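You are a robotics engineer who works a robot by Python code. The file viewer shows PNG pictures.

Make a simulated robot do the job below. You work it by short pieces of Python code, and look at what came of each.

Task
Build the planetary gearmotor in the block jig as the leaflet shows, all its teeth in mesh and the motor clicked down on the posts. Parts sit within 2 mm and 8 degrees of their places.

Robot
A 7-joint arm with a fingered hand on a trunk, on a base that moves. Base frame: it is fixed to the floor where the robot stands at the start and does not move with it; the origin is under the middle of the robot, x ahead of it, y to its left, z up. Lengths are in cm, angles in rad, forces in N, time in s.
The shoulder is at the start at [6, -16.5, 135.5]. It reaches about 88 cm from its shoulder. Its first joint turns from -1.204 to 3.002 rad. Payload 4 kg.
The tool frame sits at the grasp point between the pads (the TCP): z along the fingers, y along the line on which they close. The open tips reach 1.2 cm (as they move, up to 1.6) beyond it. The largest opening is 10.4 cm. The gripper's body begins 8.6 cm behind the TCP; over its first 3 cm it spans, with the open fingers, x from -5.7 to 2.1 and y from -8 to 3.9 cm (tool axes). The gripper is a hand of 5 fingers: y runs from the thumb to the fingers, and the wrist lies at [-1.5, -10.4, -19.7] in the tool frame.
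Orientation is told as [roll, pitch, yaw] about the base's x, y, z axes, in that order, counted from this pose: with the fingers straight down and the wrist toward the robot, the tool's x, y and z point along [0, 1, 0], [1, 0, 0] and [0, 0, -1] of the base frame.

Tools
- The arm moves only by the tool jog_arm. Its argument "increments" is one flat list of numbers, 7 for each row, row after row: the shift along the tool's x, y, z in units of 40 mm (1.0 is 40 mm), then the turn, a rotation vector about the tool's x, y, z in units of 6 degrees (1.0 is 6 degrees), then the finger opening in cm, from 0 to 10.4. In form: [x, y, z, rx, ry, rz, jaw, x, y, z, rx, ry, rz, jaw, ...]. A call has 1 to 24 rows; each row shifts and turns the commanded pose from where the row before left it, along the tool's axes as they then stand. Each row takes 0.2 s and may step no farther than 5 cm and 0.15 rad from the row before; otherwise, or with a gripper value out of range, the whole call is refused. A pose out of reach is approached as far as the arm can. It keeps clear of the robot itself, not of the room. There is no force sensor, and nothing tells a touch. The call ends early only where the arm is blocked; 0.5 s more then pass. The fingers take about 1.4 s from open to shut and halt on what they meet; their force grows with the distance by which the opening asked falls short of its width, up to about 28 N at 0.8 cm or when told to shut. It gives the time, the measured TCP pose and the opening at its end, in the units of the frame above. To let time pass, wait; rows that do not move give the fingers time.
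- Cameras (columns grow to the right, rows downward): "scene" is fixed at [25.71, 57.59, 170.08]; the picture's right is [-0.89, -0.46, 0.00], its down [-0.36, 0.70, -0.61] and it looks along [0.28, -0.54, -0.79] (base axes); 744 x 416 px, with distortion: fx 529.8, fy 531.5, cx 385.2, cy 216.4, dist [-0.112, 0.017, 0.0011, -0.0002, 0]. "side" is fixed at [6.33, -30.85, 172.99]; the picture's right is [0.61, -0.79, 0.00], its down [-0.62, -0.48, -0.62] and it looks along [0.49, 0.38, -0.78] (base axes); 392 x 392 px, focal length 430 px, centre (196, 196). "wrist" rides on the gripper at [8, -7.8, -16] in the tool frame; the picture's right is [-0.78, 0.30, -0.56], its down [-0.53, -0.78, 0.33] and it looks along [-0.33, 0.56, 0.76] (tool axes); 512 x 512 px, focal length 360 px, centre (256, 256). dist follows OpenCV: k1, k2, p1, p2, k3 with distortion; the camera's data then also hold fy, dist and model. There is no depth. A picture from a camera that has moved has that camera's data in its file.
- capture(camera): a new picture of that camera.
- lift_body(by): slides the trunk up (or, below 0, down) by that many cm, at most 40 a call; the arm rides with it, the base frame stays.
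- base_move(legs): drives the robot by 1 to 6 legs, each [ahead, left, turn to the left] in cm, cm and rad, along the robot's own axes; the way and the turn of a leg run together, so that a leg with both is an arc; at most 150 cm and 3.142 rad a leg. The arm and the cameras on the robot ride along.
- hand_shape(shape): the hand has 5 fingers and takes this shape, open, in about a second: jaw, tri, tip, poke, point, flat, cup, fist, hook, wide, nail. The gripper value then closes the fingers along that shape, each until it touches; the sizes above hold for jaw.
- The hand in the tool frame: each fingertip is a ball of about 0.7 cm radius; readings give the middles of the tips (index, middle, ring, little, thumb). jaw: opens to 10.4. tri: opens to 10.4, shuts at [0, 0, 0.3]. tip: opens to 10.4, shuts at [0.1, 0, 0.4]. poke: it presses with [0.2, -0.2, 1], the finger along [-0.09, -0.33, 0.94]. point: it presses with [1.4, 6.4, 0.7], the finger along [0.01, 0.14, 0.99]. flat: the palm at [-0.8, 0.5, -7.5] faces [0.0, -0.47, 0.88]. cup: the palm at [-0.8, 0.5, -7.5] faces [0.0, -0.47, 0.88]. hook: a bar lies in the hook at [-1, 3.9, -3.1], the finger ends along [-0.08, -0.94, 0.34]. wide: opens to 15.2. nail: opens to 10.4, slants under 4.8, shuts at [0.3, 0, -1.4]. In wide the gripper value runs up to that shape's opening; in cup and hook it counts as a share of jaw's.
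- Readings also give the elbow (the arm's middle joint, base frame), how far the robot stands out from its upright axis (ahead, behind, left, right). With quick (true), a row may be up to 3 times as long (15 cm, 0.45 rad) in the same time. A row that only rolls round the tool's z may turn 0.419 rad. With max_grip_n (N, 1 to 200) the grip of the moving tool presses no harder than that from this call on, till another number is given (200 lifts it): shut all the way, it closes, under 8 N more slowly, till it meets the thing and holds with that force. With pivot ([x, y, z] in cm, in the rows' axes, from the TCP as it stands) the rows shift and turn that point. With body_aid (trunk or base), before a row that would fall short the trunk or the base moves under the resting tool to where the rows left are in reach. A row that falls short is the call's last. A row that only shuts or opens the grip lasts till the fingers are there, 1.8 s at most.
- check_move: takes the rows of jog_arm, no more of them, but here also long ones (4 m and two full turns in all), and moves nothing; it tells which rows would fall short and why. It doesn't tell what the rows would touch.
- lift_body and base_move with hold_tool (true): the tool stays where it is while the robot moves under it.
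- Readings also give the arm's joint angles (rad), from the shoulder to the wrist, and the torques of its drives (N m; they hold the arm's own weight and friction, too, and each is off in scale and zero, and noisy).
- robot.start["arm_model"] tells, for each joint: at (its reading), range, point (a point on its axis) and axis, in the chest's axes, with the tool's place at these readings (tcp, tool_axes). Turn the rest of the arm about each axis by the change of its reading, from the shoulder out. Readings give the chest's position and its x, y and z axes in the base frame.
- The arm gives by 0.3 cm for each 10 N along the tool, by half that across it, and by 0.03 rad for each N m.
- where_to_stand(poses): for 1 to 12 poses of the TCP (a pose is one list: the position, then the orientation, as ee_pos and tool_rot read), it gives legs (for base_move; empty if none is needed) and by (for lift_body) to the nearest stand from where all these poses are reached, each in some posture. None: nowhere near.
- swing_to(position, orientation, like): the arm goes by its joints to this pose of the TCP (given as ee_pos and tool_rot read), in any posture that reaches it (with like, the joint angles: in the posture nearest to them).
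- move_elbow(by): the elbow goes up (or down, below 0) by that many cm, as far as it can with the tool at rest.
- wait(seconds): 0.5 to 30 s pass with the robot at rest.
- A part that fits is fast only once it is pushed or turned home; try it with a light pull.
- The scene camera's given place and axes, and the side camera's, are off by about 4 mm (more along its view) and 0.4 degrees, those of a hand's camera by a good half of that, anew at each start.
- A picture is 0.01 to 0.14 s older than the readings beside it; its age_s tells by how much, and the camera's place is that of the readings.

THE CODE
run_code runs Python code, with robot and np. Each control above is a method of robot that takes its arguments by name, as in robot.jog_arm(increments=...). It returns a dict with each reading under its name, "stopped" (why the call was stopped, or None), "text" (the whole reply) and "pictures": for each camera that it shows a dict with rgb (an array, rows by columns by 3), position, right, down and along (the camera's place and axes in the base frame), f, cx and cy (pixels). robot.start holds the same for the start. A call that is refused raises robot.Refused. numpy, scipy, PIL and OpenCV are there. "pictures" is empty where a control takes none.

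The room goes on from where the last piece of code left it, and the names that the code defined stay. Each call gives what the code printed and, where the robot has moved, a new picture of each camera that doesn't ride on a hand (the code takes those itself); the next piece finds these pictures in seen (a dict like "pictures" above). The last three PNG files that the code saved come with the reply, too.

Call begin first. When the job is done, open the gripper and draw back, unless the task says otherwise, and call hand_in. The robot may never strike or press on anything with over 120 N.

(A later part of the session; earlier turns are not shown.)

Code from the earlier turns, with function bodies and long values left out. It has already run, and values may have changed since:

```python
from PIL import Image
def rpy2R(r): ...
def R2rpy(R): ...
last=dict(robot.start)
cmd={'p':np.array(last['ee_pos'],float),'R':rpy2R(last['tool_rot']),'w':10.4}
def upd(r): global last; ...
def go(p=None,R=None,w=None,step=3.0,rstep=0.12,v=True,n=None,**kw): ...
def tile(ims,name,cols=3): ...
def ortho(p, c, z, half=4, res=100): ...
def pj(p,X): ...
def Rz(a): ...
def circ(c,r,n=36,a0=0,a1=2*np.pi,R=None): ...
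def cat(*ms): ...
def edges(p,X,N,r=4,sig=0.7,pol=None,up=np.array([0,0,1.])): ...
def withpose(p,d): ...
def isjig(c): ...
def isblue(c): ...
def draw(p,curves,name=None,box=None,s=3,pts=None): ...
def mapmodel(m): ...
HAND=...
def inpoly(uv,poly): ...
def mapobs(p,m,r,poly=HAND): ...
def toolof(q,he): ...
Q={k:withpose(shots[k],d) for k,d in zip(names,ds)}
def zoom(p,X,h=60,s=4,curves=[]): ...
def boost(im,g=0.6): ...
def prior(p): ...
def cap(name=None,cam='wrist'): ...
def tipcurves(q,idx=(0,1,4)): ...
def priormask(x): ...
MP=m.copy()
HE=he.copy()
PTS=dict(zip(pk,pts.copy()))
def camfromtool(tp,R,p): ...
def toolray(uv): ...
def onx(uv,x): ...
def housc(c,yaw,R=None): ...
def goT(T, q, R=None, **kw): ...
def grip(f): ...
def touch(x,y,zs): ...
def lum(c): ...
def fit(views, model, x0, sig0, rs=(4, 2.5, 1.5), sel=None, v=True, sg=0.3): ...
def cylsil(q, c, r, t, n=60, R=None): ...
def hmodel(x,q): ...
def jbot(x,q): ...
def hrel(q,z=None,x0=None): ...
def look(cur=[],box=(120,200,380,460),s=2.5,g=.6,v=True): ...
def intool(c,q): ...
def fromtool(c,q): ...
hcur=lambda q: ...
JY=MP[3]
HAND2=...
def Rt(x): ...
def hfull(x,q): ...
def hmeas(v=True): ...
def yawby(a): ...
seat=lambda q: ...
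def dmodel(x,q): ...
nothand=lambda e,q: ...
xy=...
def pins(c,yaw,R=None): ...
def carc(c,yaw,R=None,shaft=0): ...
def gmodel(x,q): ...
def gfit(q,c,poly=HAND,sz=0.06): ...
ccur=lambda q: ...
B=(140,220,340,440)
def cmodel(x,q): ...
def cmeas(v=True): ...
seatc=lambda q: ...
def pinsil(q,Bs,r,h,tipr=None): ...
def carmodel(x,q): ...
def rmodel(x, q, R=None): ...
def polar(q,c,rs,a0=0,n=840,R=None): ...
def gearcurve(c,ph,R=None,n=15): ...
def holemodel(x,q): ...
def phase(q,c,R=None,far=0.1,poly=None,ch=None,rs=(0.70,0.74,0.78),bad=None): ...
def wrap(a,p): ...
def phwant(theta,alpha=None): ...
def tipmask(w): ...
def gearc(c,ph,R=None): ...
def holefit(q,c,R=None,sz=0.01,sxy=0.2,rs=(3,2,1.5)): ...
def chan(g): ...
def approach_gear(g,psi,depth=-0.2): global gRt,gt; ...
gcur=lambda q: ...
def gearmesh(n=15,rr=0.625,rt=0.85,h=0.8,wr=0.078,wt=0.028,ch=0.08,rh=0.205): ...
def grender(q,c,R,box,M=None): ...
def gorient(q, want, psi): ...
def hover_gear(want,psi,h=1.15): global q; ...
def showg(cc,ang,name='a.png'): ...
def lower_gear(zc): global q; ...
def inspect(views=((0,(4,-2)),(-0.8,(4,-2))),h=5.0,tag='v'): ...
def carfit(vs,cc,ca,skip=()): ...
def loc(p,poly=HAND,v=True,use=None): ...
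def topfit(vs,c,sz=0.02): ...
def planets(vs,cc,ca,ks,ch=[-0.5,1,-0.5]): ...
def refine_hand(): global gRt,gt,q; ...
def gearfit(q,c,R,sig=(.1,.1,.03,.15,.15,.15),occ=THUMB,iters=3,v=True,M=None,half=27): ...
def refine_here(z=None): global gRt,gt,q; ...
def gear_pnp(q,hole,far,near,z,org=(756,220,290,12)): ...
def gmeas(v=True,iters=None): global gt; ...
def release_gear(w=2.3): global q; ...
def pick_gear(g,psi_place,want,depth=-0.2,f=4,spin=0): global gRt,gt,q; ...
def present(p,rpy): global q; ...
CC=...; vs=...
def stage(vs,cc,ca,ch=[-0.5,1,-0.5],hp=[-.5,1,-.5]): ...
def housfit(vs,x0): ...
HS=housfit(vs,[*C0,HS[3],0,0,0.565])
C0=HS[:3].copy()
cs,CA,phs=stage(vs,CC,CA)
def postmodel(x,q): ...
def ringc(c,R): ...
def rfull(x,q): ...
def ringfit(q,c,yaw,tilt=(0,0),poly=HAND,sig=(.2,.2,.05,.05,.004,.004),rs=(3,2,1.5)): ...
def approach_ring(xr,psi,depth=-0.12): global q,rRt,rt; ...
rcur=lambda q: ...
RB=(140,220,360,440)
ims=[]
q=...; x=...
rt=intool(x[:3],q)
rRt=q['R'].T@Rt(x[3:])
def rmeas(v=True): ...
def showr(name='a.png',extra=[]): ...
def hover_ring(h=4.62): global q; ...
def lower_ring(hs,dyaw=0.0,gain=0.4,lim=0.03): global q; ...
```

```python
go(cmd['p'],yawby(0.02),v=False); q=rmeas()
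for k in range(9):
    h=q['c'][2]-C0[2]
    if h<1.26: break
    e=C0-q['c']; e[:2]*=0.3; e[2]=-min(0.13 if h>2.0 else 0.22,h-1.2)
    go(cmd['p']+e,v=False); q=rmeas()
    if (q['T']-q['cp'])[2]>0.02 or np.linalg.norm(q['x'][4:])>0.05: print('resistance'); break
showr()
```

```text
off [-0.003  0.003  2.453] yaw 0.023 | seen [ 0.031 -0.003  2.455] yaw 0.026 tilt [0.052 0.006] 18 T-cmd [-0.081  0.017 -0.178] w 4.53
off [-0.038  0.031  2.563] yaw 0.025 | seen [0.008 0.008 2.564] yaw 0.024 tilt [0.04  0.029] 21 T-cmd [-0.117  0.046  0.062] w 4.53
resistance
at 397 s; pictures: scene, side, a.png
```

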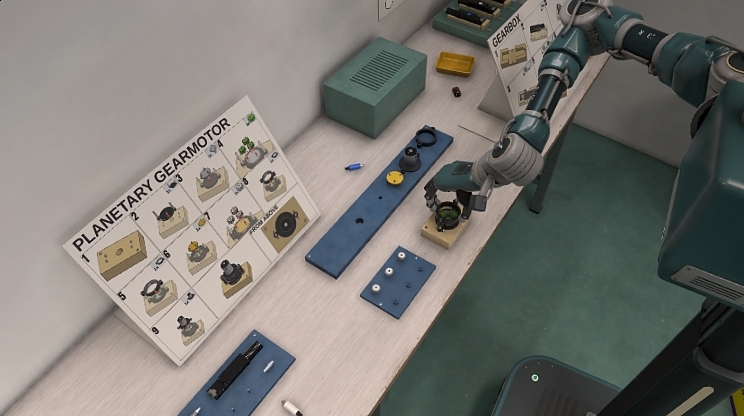

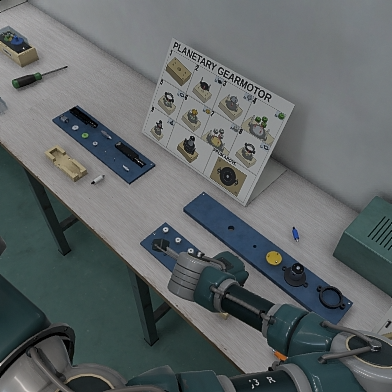

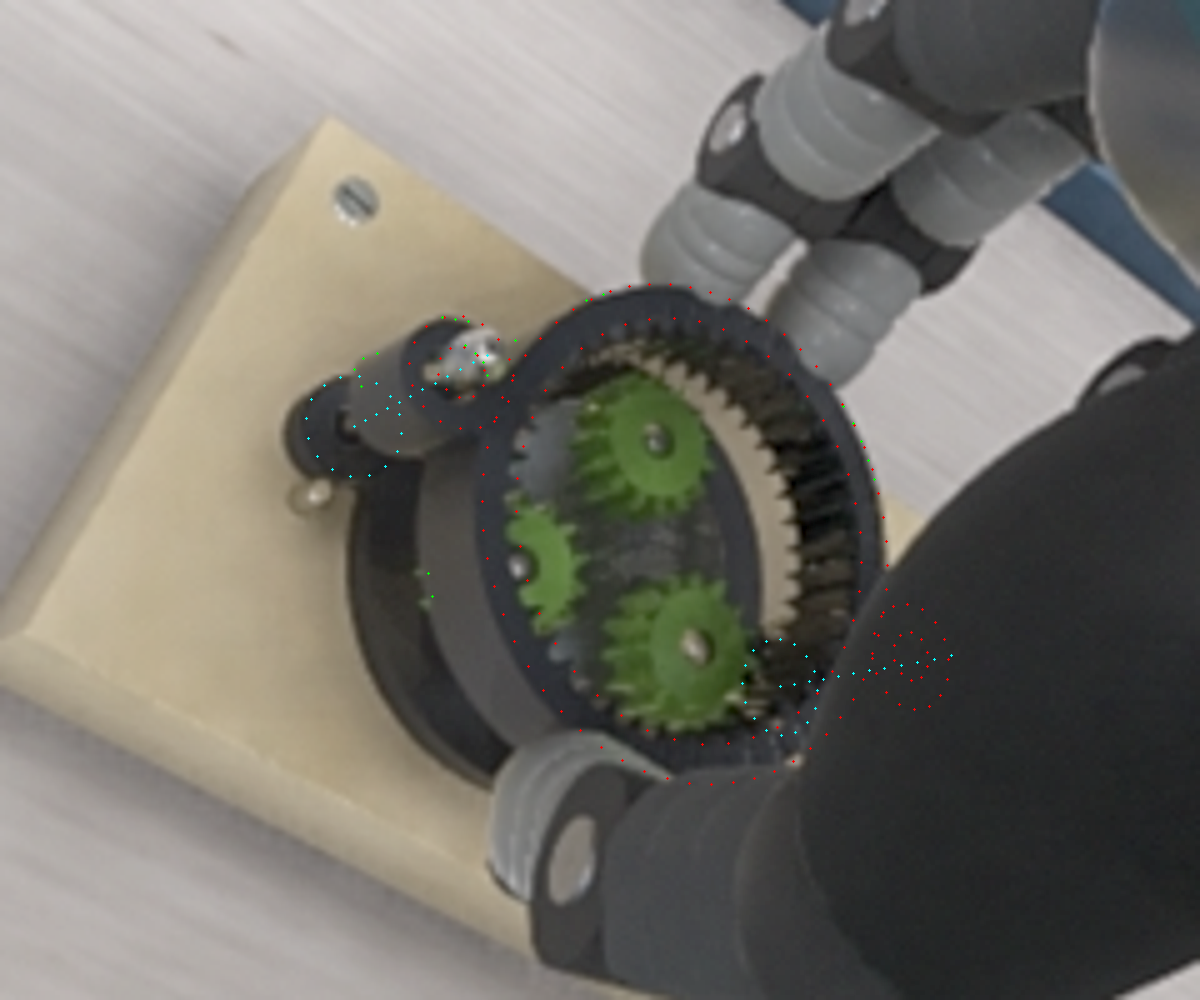

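```python
print(last['ee_pos'],cmd['p'],last['joint torques'],last['fingertips'])
upd(robot.wait(seconds=0.5)); q=rmeas(); print(q['T'],toolof(prior(q),HE)[0],last['ee_pos'],last['joint torques'])
draw(q,[mapmodel(MP)[0]],'a.png',s=2.2,pts=q['obs']);
```

```text
[44.85, -8.12, 85.76] [44.97  -8.014 85.759] [12.89, 0.93, 5.49, 2.44, -0.77, -0.14, 0.13] [[0.93, 3.02, 0.45], [-0.9, 3.04, 0.4], [-2.56, -0.49, -6.6], [-3.77, -0.59, -7.02], [0.1, -3.15, 0.32]]
off [-0.049 -0.004  2.471] yaw 0.025 | seen [ 0.034 -0.027  2.473] yaw 0.016 tilt [0.012 0.076] 17 T-cmd [-0.128  0.011 -0.03 ] w 4.53
[44.842 -8.003 85.73 ] [44.929 -8.216 85.563] [44.82, -8.14, 85.72] [12.45, 1.52, 5.84, 2.22, -0.58, -0.33, 0.1]
at 398 s; pictures: scene, side, a.png
```

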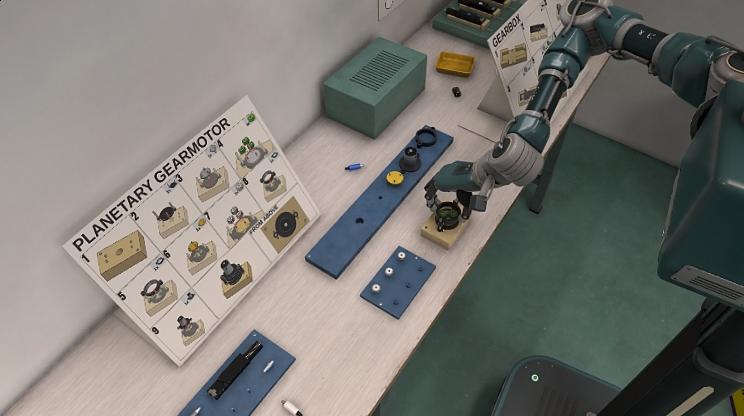

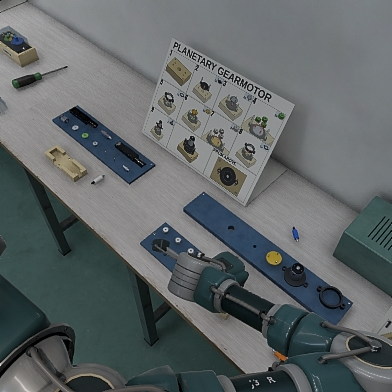

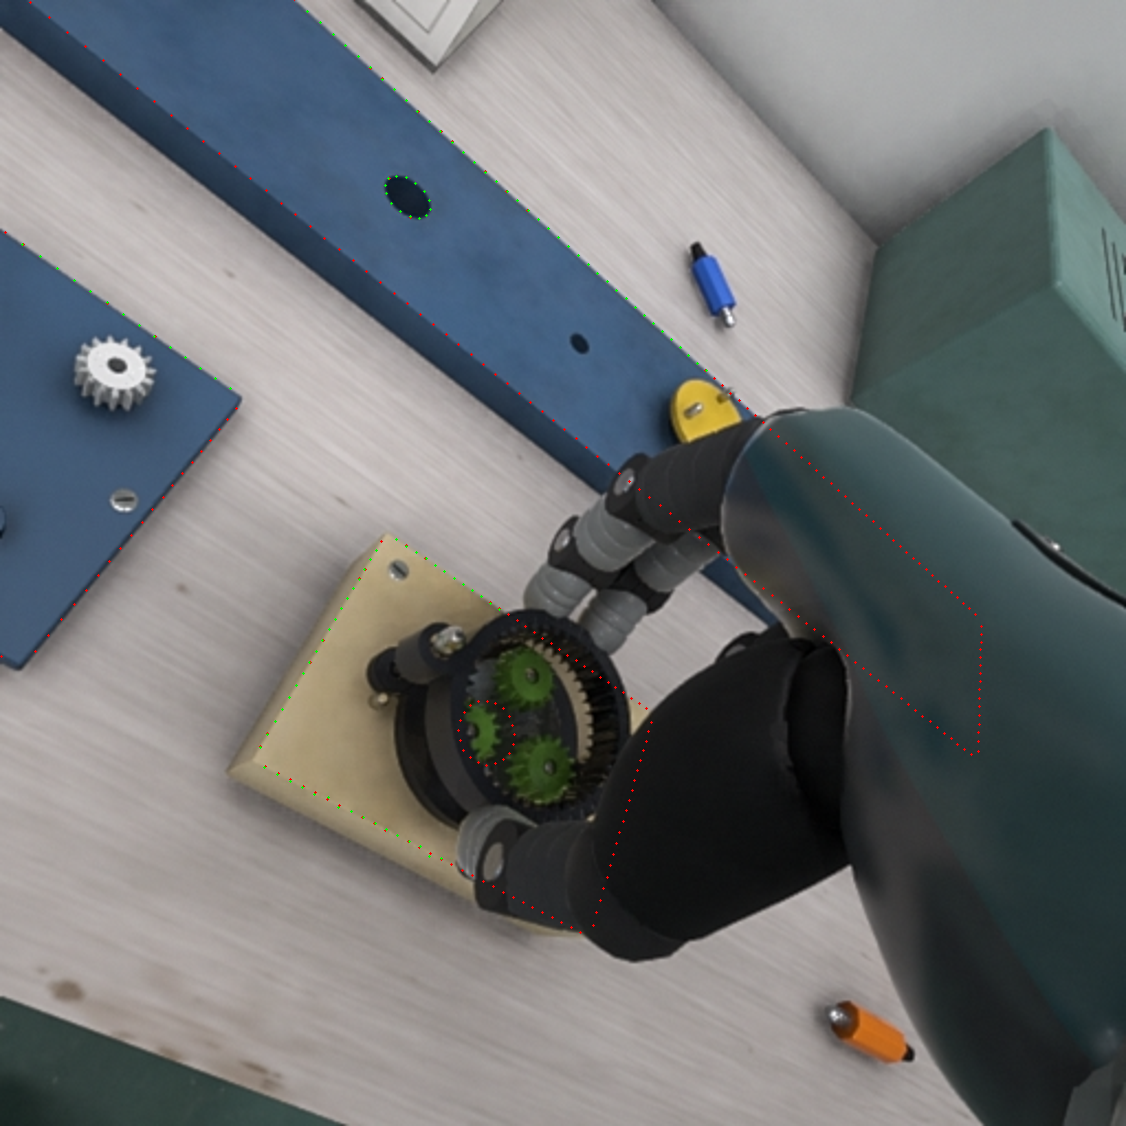

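```python
SC={}
allv=[Q[k] for k in Q if k[:3] in('jig','cal','gea','hs0','hs1','gs0','gs1','gs2')]
for k,test in(('jsA',isjig),('jsB',isjig),('gsA',isblue),('gsB',isblue)):
    m=lambda x,q:(*circ(x[:3],x[3],16),None,np.ones(16,bool))
    x,ob=fit(allv,m,[*PTS[k],0.3],[.1,.1,.1,.05],rs=(2,1.5),sel=lambda e,q:nothand(e,q)&test(e['cout'])&(e['g']>6)); SC[k]=x
m=lambda x,q:(*circ([x[0],x[1],MP[15]],x[2],12),np.ones(3)/1.7,np.ones(12,bool))
x,ob=fit([Q[k] for k in('gs0','gs1','gs2','gh')]+vs,m,[60.67,-7.61,0.4],[.2,.2,.1],rs=(3,1.5),sel=lambda e,q:nothand(e,q)&isblue(e['cout'])); SC['sh']=np.array([x[0],x[1],MP[15],x[2]])
SX,SN=cat(*[circ(v[:3],v[3],16) for v in SC.values()]); SL=np.repeat([0,0,1,1,1],16)
def _loc(p,poly=HAND,v=True,use=None):
    q0=prior(p); d=np.zeros(6); X,N,lab=mapmodel(MP); XA=np.vstack([X,SX])
    for it,r in enumerate((4,3,2,1.5)):
        qq=withpose(q0,d); i,uv,n=mapobs(qq,MP,r,poly)
        if use is not None:
            k=np.isin(lab[i],use); i,uv,n=i[k],uv[k],n[k]
        nearj=(lab[i]==0)&(((qq['position']-X[i])*N[i]).sum(1)>0); sg=np.where(nearj,0.9,0.35)
        if it>0:
            e=edges(qq,SX,SN,min(r,2.5)); ok=e['ok']&(e['g']>6)&np.where(SL==0,isjig(e['cout']),isblue(e['cout']))&~inpoly(e['uv'],poly)
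            i=np.r_[i,len(X)+np.where(ok)[0]]; uv=np.vstack([uv,e['uv'][ok]]); n=np.vstack([n,e['n'][ok]]); sg=np.r_[sg,np.full(ok.sum(),0.4)]
        if it==0: sg=sg*3
        f=lambda d: np.concatenate([((pj(withpose(q0,d),XA[i])-uv)*n).sum(1)/sg,d[:3]/0.08,d[3:]/0.002])
        for k in range(5):
            r0=f(d); w=np.r_[1/np.sqrt(1+r0[:-6]**2),np.ones(6)]; Jm=np.stack([(f(d+1e-6*np.eye(6)[j])-r0)/1e-6 for j in range(6)],1)
            d=d-np.linalg.lstsq(Jm*w[:,None],r0*w,rcond=None)[0]
    q=withpose(q0,d); q['T'],q['R']=toolof(q,HE); q['obs']=uv; q['sd']=np.sqrt(np.diag(np.linalg.inv((Jm*w[:,None]).T@(Jm*w[:,None]))))
    if v: print('loc n',len(i),'T',q['T'],'rpy',R2rpy(q['R']),'T-cmd',q['T']-p.get('cp',q['T']),'sd',q['sd'][:3])
    return q
for k in range(3): q=loc(cap(),poly=HAND2)
q=rmeas()
draw(q,[mapmodel(MP)[0],SX],'a.png',s=2.2,pts=q['obs']);
```

```text
fit [48.095 -4.163 82.859  0.269] n 302 med 0.23 sd [0.004 0.002 0.008 0.002]
fit [ 41.948 -11.917  82.878   0.268] n 222 med 0.25 sd [0.004 0.005 0.011 0.002]
fit [48.685 15.082 81.02   0.301] n 73 med 0.21 sd [0.006 0.006 0.014 0.004]
fit [47.217  2.382 81.03   0.303] n 160 med 0.2 sd [0.004 0.003 0.009 0.002]
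fit [60.689 -7.63   0.423] n 60 med 0.09 sd [0.006 0.006 0.004]
loc n 160 T [44.873 -8.023 85.662] rpy [-0.012  0.002 -0.091] T-cmd [-0.096 -0.009 -0.097] sd [0.011 0.022 0.029]
loc n 158 T [44.872 -8.024 85.665] rpy [-0.012  0.002 -0.091] T-cmd [-0.098 -0.009 -0.095] sd [0.011 0.022 0.029]
loc n 158 T [44.872 -8.024 85.663] rpy [-0.012  0.002 -0.091] T-cmd [-0.097 -0.01  -0.097] sd [0.011 0.022 0.029]
off [-0.018 -0.024  2.403] yaw 0.026 | seen [ 0.018 -0.02   2.406] yaw 0.025 tilt [0.051 0.006] 19 T-cmd [-0.096 -0.009 -0.098] w 4.53
at 398 s; pictures: a.png
```

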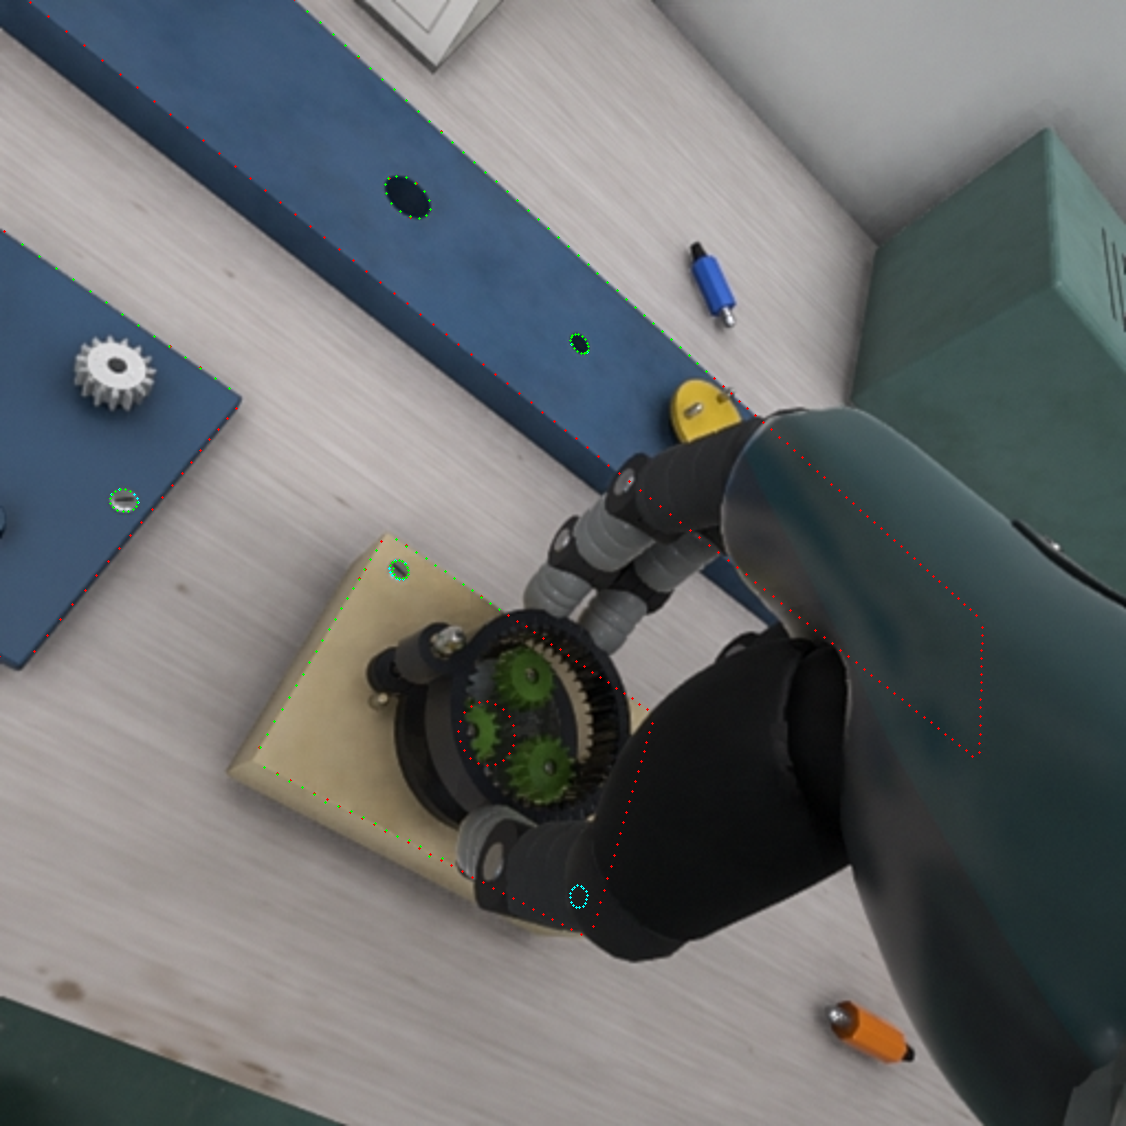

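```python
for k in range(9):
    h=q['c'][2]-C0[2]
    if h<1.26: break
    e=C0-q['c']; e[:2]*=0.3; e[2]=-min(0.13 if h>2.0 else 0.22,h-1.2)
    go(cmd['p']+e,v=False); q=rmeas(); print('   ',R2rpy(q['R']),last['joint torques'][:4])
    if (q['T']-q['cp'])[2]>0.02: print('resistance'); break
showr()
```

```text
off [-0.005  0.017  2.248] yaw 0.025 | seen [-0.054  0.106  2.254] yaw 0.025 tilt [-0.02  -0.001] 20 T-cmd [-0.089  0.024 -0.123] w 4.53
    [-0.012  0.002 -0.092] [12.14, -0.08, 5.64, 1.98]
off [-0.031 -0.021  2.119] yaw 0.026 | seen [-0.004 -0.013  2.122] yaw 0.024 tilt [ 0.049 -0.001] 17 T-cmd [-0.117 -0.008 -0.121] w 4.53
    [-0.012  0.002 -0.092] [12.28, 0.07, 5.49, 2.22]
off [-0.002  0.03   1.964] yaw 0.025 | seen [-0.008  0.036  1.963] yaw 0.009 tilt [0.013 0.006] 17 T-cmd [-0.097  0.037 -0.146] w 4.53
    [-0.012  0.002 -0.093] [12.52, -0.35, 5.71, 2.43]
off [-0.008 -0.002  1.766] yaw 0.025 | seen [-0.091  0.122  1.766] yaw 0.011 tilt [-0.003 -0.048] 20 T-cmd [-0.103  0.013 -0.125] w 4.53
    [-0.012  0.001 -0.092] [12.19, 1.53, 5.28, 2.33]
off [-0.028  0.042  1.559] yaw 0.025 | seen [-0.098  0.157  1.566] yaw 0.021 tilt [-0.04  -0.039] 30 T-cmd [-0.126  0.057 -0.112] w 4.53
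    [-0.012  0.001 -0.092] [12.6, 0.57, 6.03, 3.37]
off [0.011 0.081 1.451] yaw 0.024 | seen [-0.056  0.124  1.451] yaw 0.021 tilt [-0.028 -0.021] 31 T-cmd [-0.095  0.109  0.   ] w 4.53
    [-0.012  0.001 -0.094] [11.98, 0.05, 5.79, 2.79]
off [-0.01   0.049  1.216] yaw 0.025 | seen [-0.004  0.054  1.223] yaw 0.016 tilt [-0.008  0.001] 16 T-cmd [-0.113  0.1   -0.014] w 4.53
    [-0.012  0.002 -0.093] [12.11, 0.43, 5.34, 2.54]
at 402 s; pictures: scene, side, a.png
```

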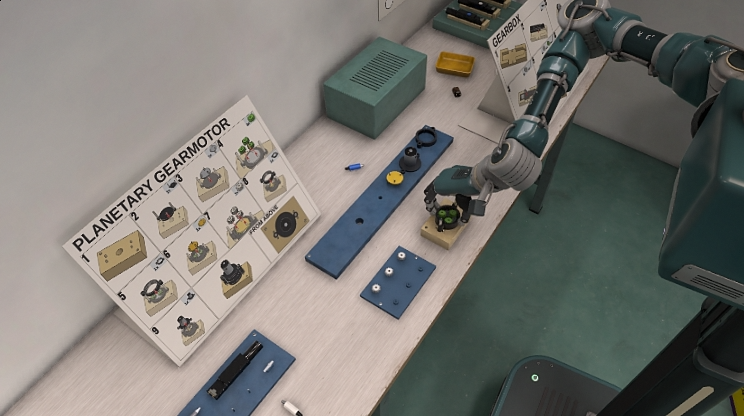

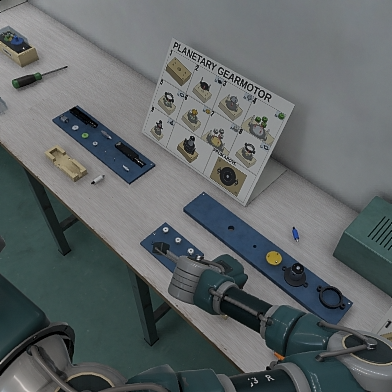

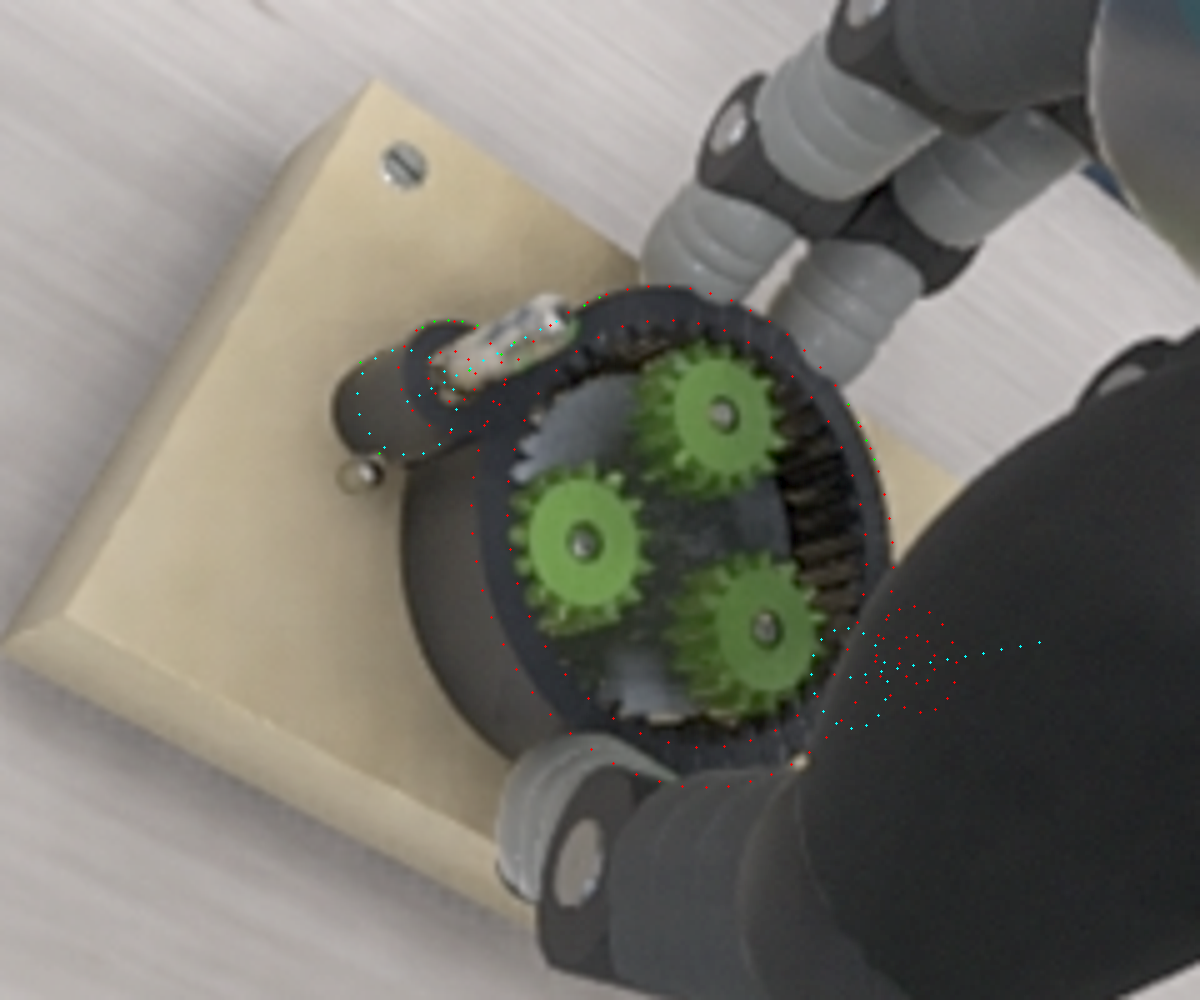

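```python
go(cmd['p']+[0,-0.03,-0.04],v=False)
go(w=5.3,v=False); go(w=6.2,v=False)
go(cmd['p']+[0,0,1.5],step=0.4,v=False); go([cmd['p'][0],cmd['p'][1],89.0],step=1,v=False)
vs=inspect(((0.7,(4,-2)),(0,(4,-2)),(-0.8,(4,-2))))
HS=housfit(vs,[*C0,HS[3],0,0,0.565]); C0=HS[:3].copy(); C0[2]=83.40
def rseat(vs,c,yaw):
    def m(x,q):
        R=Rt(x[3:6]); X,N=circ(x[:3],2.6,72,R=R); far=((q['position']-X)*N).sum(1)<-0.5; return X,N,np.ones(3)/1.7,far&(abs(N@R[:,1])>0.4)
    x,ob=fit(vs,m,[*c,yaw,0,0],[.1,.1,.2,.01,.03,.03],sel=lambda e,q:nothand(e,q)&isjig(e['cout']*1.3)); return x
xr1=rseat(vs,C0+[0,0,1.18],HS[3]); print(xr1[:3]-C0)
cs,CA,phs=stage(vs,CC,CA)
tile([boost(zoom(q,C0+[0,0,1],70,3.6,[]),.6) for q in vs],'a.png',3)
Image.fromarray(boost(ortho(vs[1],C0,84.55,3.0,170),.55)).save('b.png')
```

```text
fit [45.006 -7.983 83.396  1.467  0.    -0.001  0.565] n 88 med 0.13 sd [0.005 0.004 0.02  0.003 0.004 0.004 0.005]
fit [44.981 -7.998 84.571  1.467  0.004 -0.001] n 80 med 0.06 sd [0.007 0.011 0.013 0.01  0.012 0.01 ]
[-0.025 -0.015  1.171]
centres [[46.304 -8.001 84.558]
 [44.334 -6.822 84.531]
 [44.291 -9.159 84.516]] ctr [44.976 -7.994 84.535] radii [1.328 1.336 1.352] angle -0.012 phases [ 10.5  10.5 -12. ] want 8.5
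at 413 s; pictures: scene, side, a.png, b.png
```

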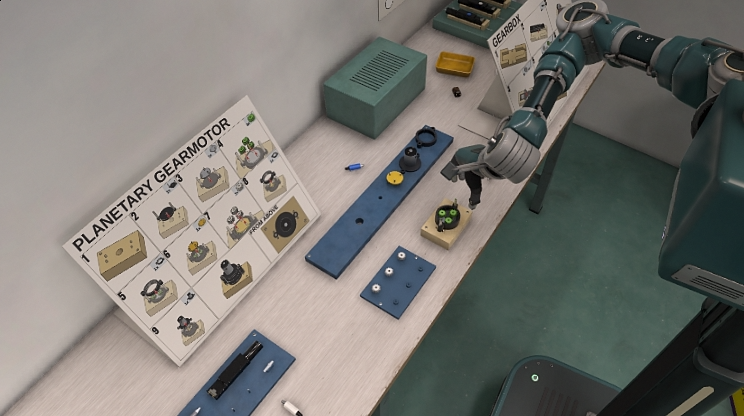

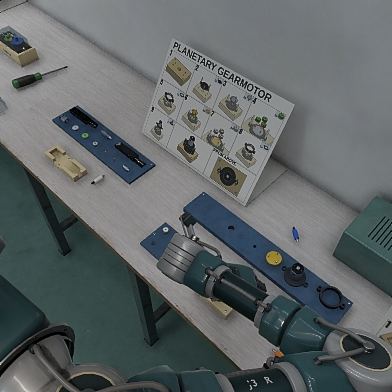

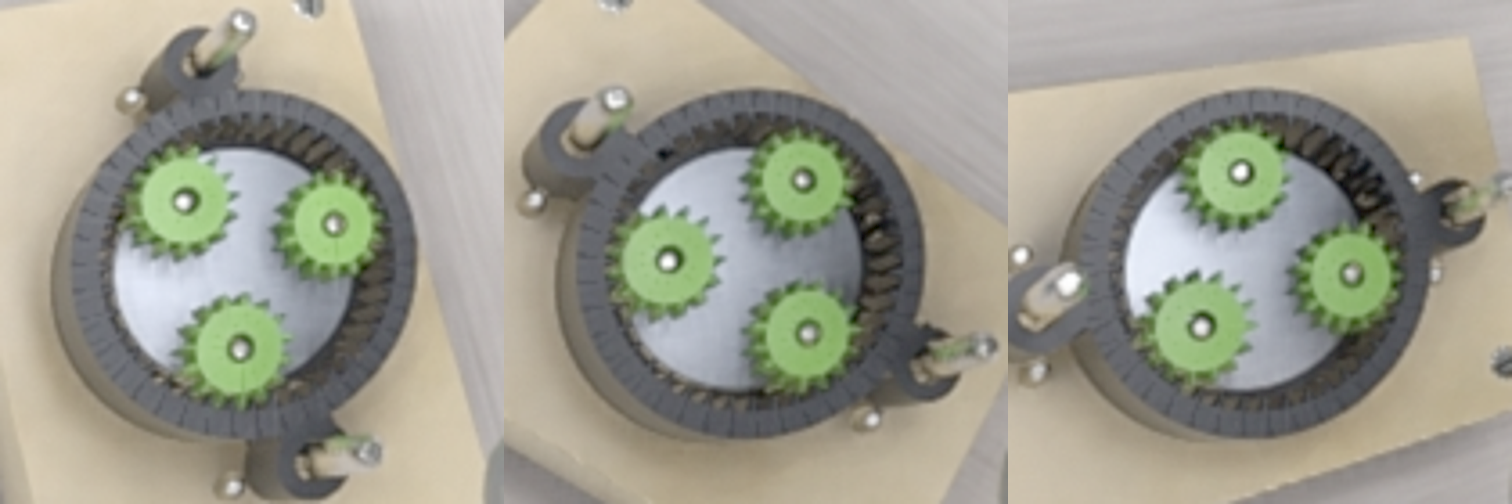

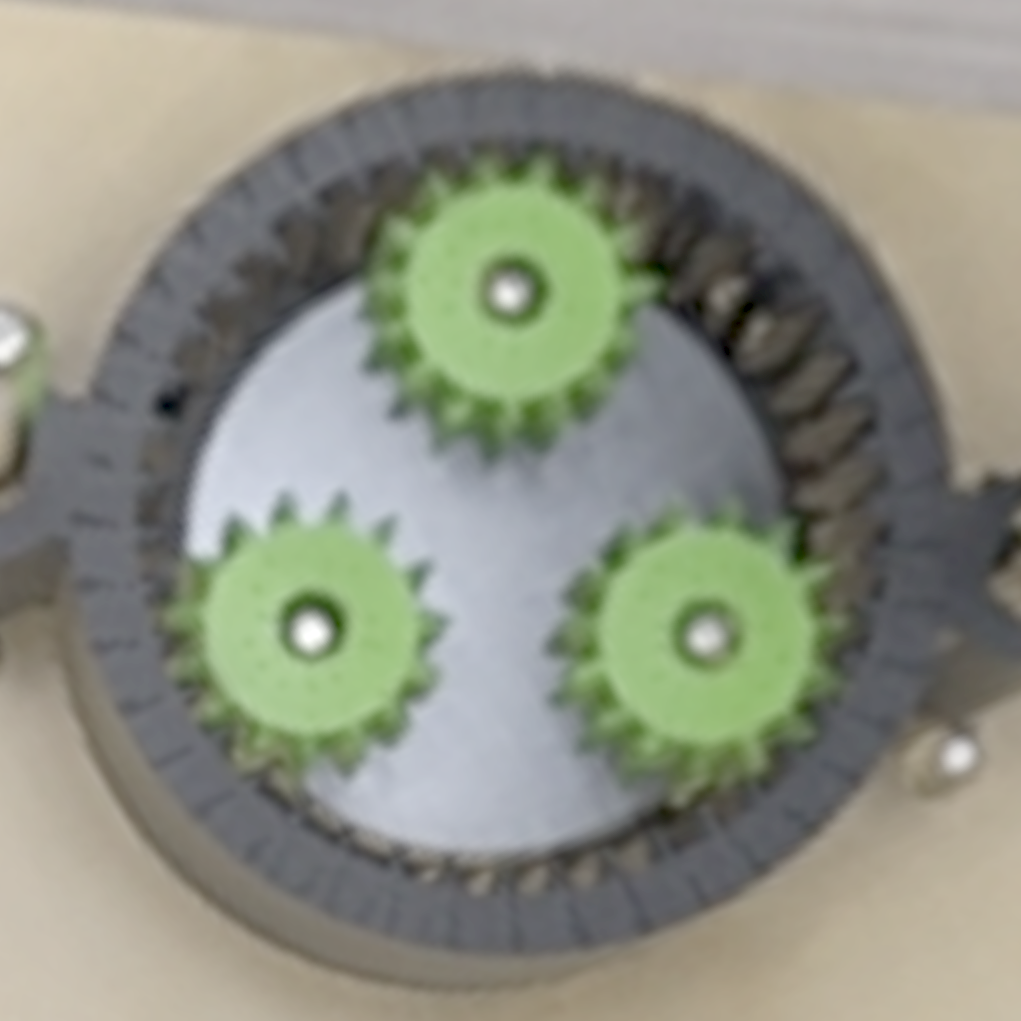

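```python
cs1,CA1,phs1=cs.copy(),CA,phs.copy(); CS=cs.mean(0)
def ymodel(x,q):
    X,N,near=cylsil(q,x[:3],xy[3],xy[4],60); return X,N,np.array([.6,.5,-.6]),np.ones(len(X),bool)
def yfit(q,c,poly=HAND,sz=0.06):
    x,ob=fit([q],ymodel,c,[.3,.3,sz],sel=lambda e,q:~inpoly(e['uv'],poly),v=False); return x,len(ob[0][0])
Yc=xy[:3].copy(); Ry=rpy2R([0,0.003,JY])
go(cmd['p']+[0,0,2],v=False); go(Yc+[0.1,0,7.5],Ry,w=4.9,v=False); go(Yc+[0.1,0.05,2.4],step=1.2,v=False)
q=loc(cap()); x1,n=yfit(q,Yc); tgt=np.array([0,0.06,-0.05])
goT(x1-Ry@tgt+[0,0,0.08],q,Ry,step=0.6,v=False)
for it in range(8):
    q=loc(cap(),v=False); x1,n=yfit(q,Yc); e=intool(x1,q)-tgt; print(e,x1-Yc,n,q['T'],R2rpy(q['R']))
    if abs(e[2])<0.03 and np.linalg.norm(e[:2])<0.06: break
    go(cmd['p']+0.75*q['R']@e,v=False)
ct=intool(x1,q); cRt=q['R'].T@Rz(JY)
draw(q,[ccur(q)]+tipcurves(q),'a.png',box=(140,220,400,440),s=4);
```

```text
loc n 52 T [ 59.983 -13.413  85.477] rpy [-0.     0.001 -0.113] T-cmd [-0.137 -0.087 -0.054] sd [0.039 0.038 0.052]
[-0.419  0.521  0.116] [0. 0. 0.] 0 [ 59.491 -12.894  83.198] [ 0.     0.001 -0.113]
[ 0.188 -0.088 -0.   ] [-0.043  0.275 -0.006] 3 [ 59.984 -13.291  83.075] [ 0.     0.001 -0.113]
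[-0.26  -0.099 -0.024] [-0.149  0.04  -0.003] 1 [ 59.939 -13.082  83.054] [ 0.001  0.001 -0.112]
[ 0.2    0.006 -0.019] [-0.071  0.284 -0.005] 2 [ 59.861 -13.284  83.057] [ 0.001 -0.    -0.113]
[0.075 0.045 0.02 ] [-0.06   0.232 -0.005] 2 [ 59.847 -13.206  83.096] [ 0.001  0.001 -0.113]
[-0.252 -0.083  0.01 ] [-0.146  0.039 -0.003] 1 [ 59.925 -13.089  83.088] [ 0.001  0.    -0.113]
[ 0.17   0.009 -0.018] [-0.048  0.267 -0.006] 3 [ 59.885 -13.27   83.058] [ 0.    -0.    -0.113]
[ 0.114 -0.006 -0.032] [-0.067  0.273 -0.005] 2 [ 59.887 -13.21   83.043] [ 0.001  0.    -0.112]
at 424 s; pictures: scene, side, a.png
```

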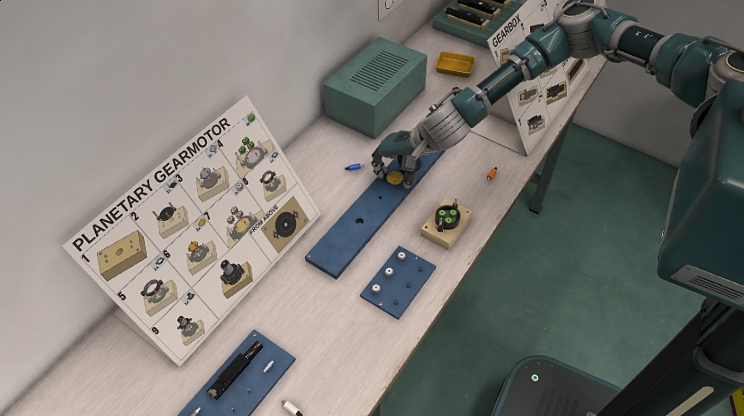

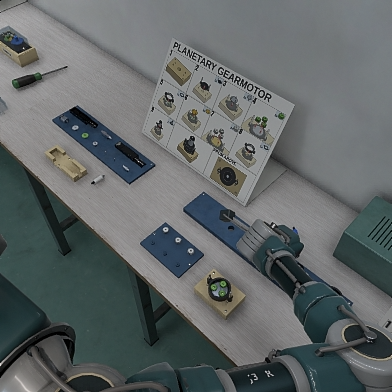

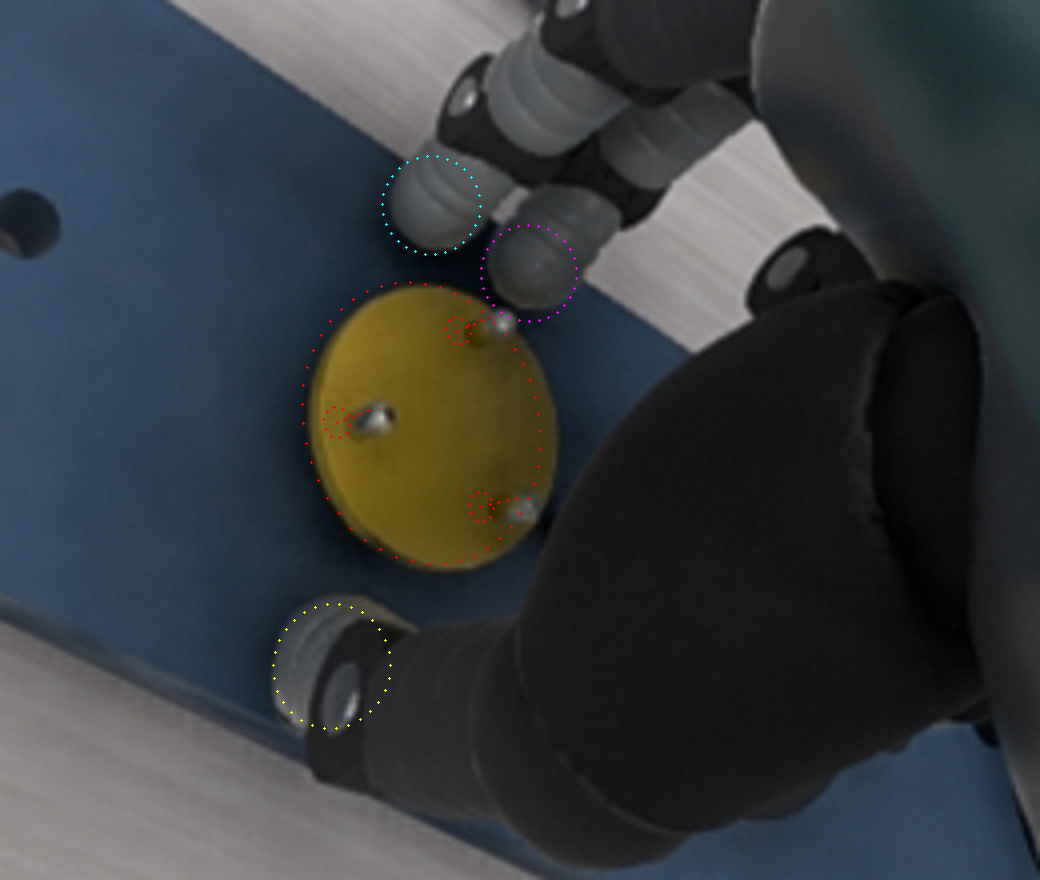

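```python
def ymodel(x,q):
    X,N,near=cylsil(q,x[:3],xy[3],xy[4],60); return X,N,-np.array([.6,.5,-.6]),np.ones(len(X),bool)
for it in range(8):
    q=loc(cap(),v=False); x1,n=yfit(q,Yc); e=intool(x1,q)-tgt; print(e,x1-Yc,n,q['T'],R2rpy(q['R']))
    if n<25: break
    if abs(e[2])<0.03 and np.linalg.norm(e[:2])<0.06: break
    go(cmd['p']+0.75*q['R']@e,v=False)
ct=intool(x1,q); cRt=q['R'].T@Rz(JY)
draw(q,[ccur(q)]+tipcurves(q),'a.png',box=(140,220,400,440),s=4);
```

```text
[-0.243  0.049 -0.043] [-0.031  0.033  0.051] 39 [ 59.908 -13.088  83.09 ] [ 0.001 -0.    -0.113]
[-0.143  0.05   0.043] [-0.009  0.008  0.011] 42 [ 59.918 -13.212  83.136] [ 0.001  0.001 -0.113]
[ 0.015  0.003 -0.014] [ 0.038 -0.02  -0.066] 53 [ 59.994 -13.403  83.001] [ 0.    -0.    -0.113]
at 425 s; pictures: scene, side, a.png
```

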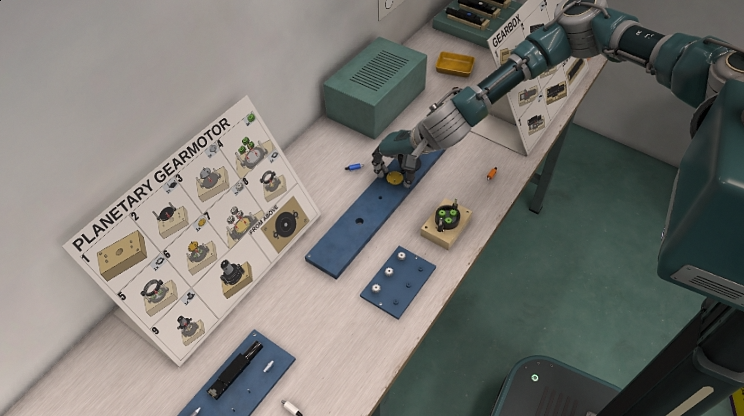

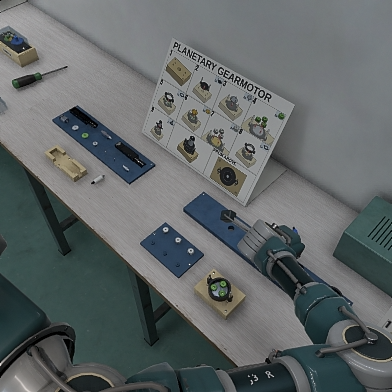

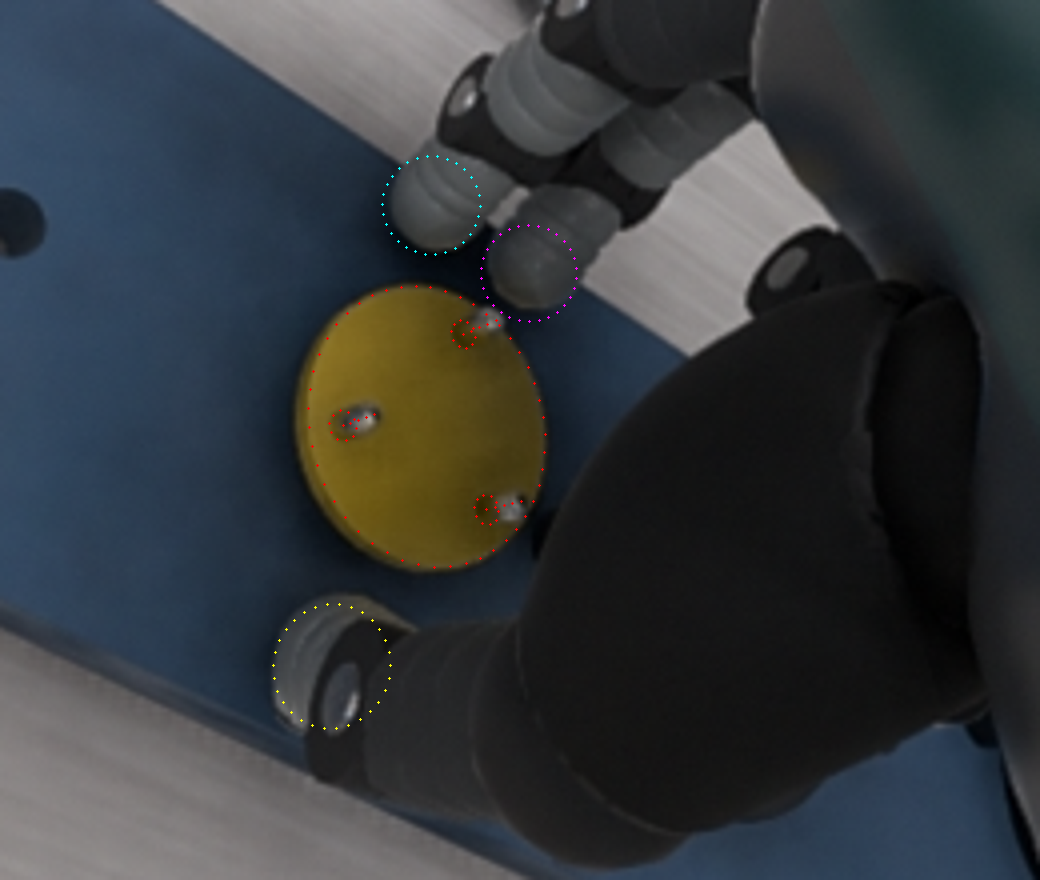

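```python
for it in range(8):
    q=loc(cap(),v=False); x1,n=yfit(q,Yc,sz=0.015); e=intool(x1,q)-tgt; print(e,x1-Yc,n,q['T'],q['sd'][:3])
    if abs(e[2])<0.03 and np.linalg.norm(e[:2])<0.06: break
    go(cmd['p']+0.75*q['R']@e,v=False)
ct=intool(x1,q); cRt=q['R'].T@Rz(JY); ims=[]
go(w=3.9,v=False,max_grip_n=5); grip(5); q=look([ccur],B,3,v=False)
for dz in (0.25,0.4,0.8):
    if last['width']<3.1: break
    go(cmd['p']+[0,0,dz],step=0.25,v=False); q=look([ccur],B,3,v=False); print(last['width'],last['fingertips'])
tile(ims,'a.png',2)
```

```text
[ 0.017  0.    -0.018] [ 0.035 -0.017 -0.061] 52 [ 59.994 -13.402  83.002] [0.036 0.035 0.049]
grip 5 w 3.17 [[0.73, 2.31, 0.45], [-0.92, 2.32, 0.5], [-2.41, -0.7, -5.72], [-3.7, -0.83, -6.28], [-0.01, -2.43, 0.34]] None
3.26 [[0.89, 2.18, 0.37], [-0.91, 2.3, 0.35], [-2.53, -0.56, -6.19], [-3.59, -0.68, -6.8], [-0.01, -2.43, 0.34]]
3.25 [[0.89, 2.18, 0.37], [-0.91, 2.3, 0.35], [-2.47, -0.48, -6.24], [-3.68, -0.68, -6.92], [-0.01, -2.43, 0.34]]
3.2 [[0.89, 2.18, 0.37], [-0.91, 2.3, 0.35], [-2.55, -0.54, -6.33], [-3.68, -0.68, -6.92], [-0.01, -2.43, 0.34]]
at 429 s; pictures: scene, side, a.png
```

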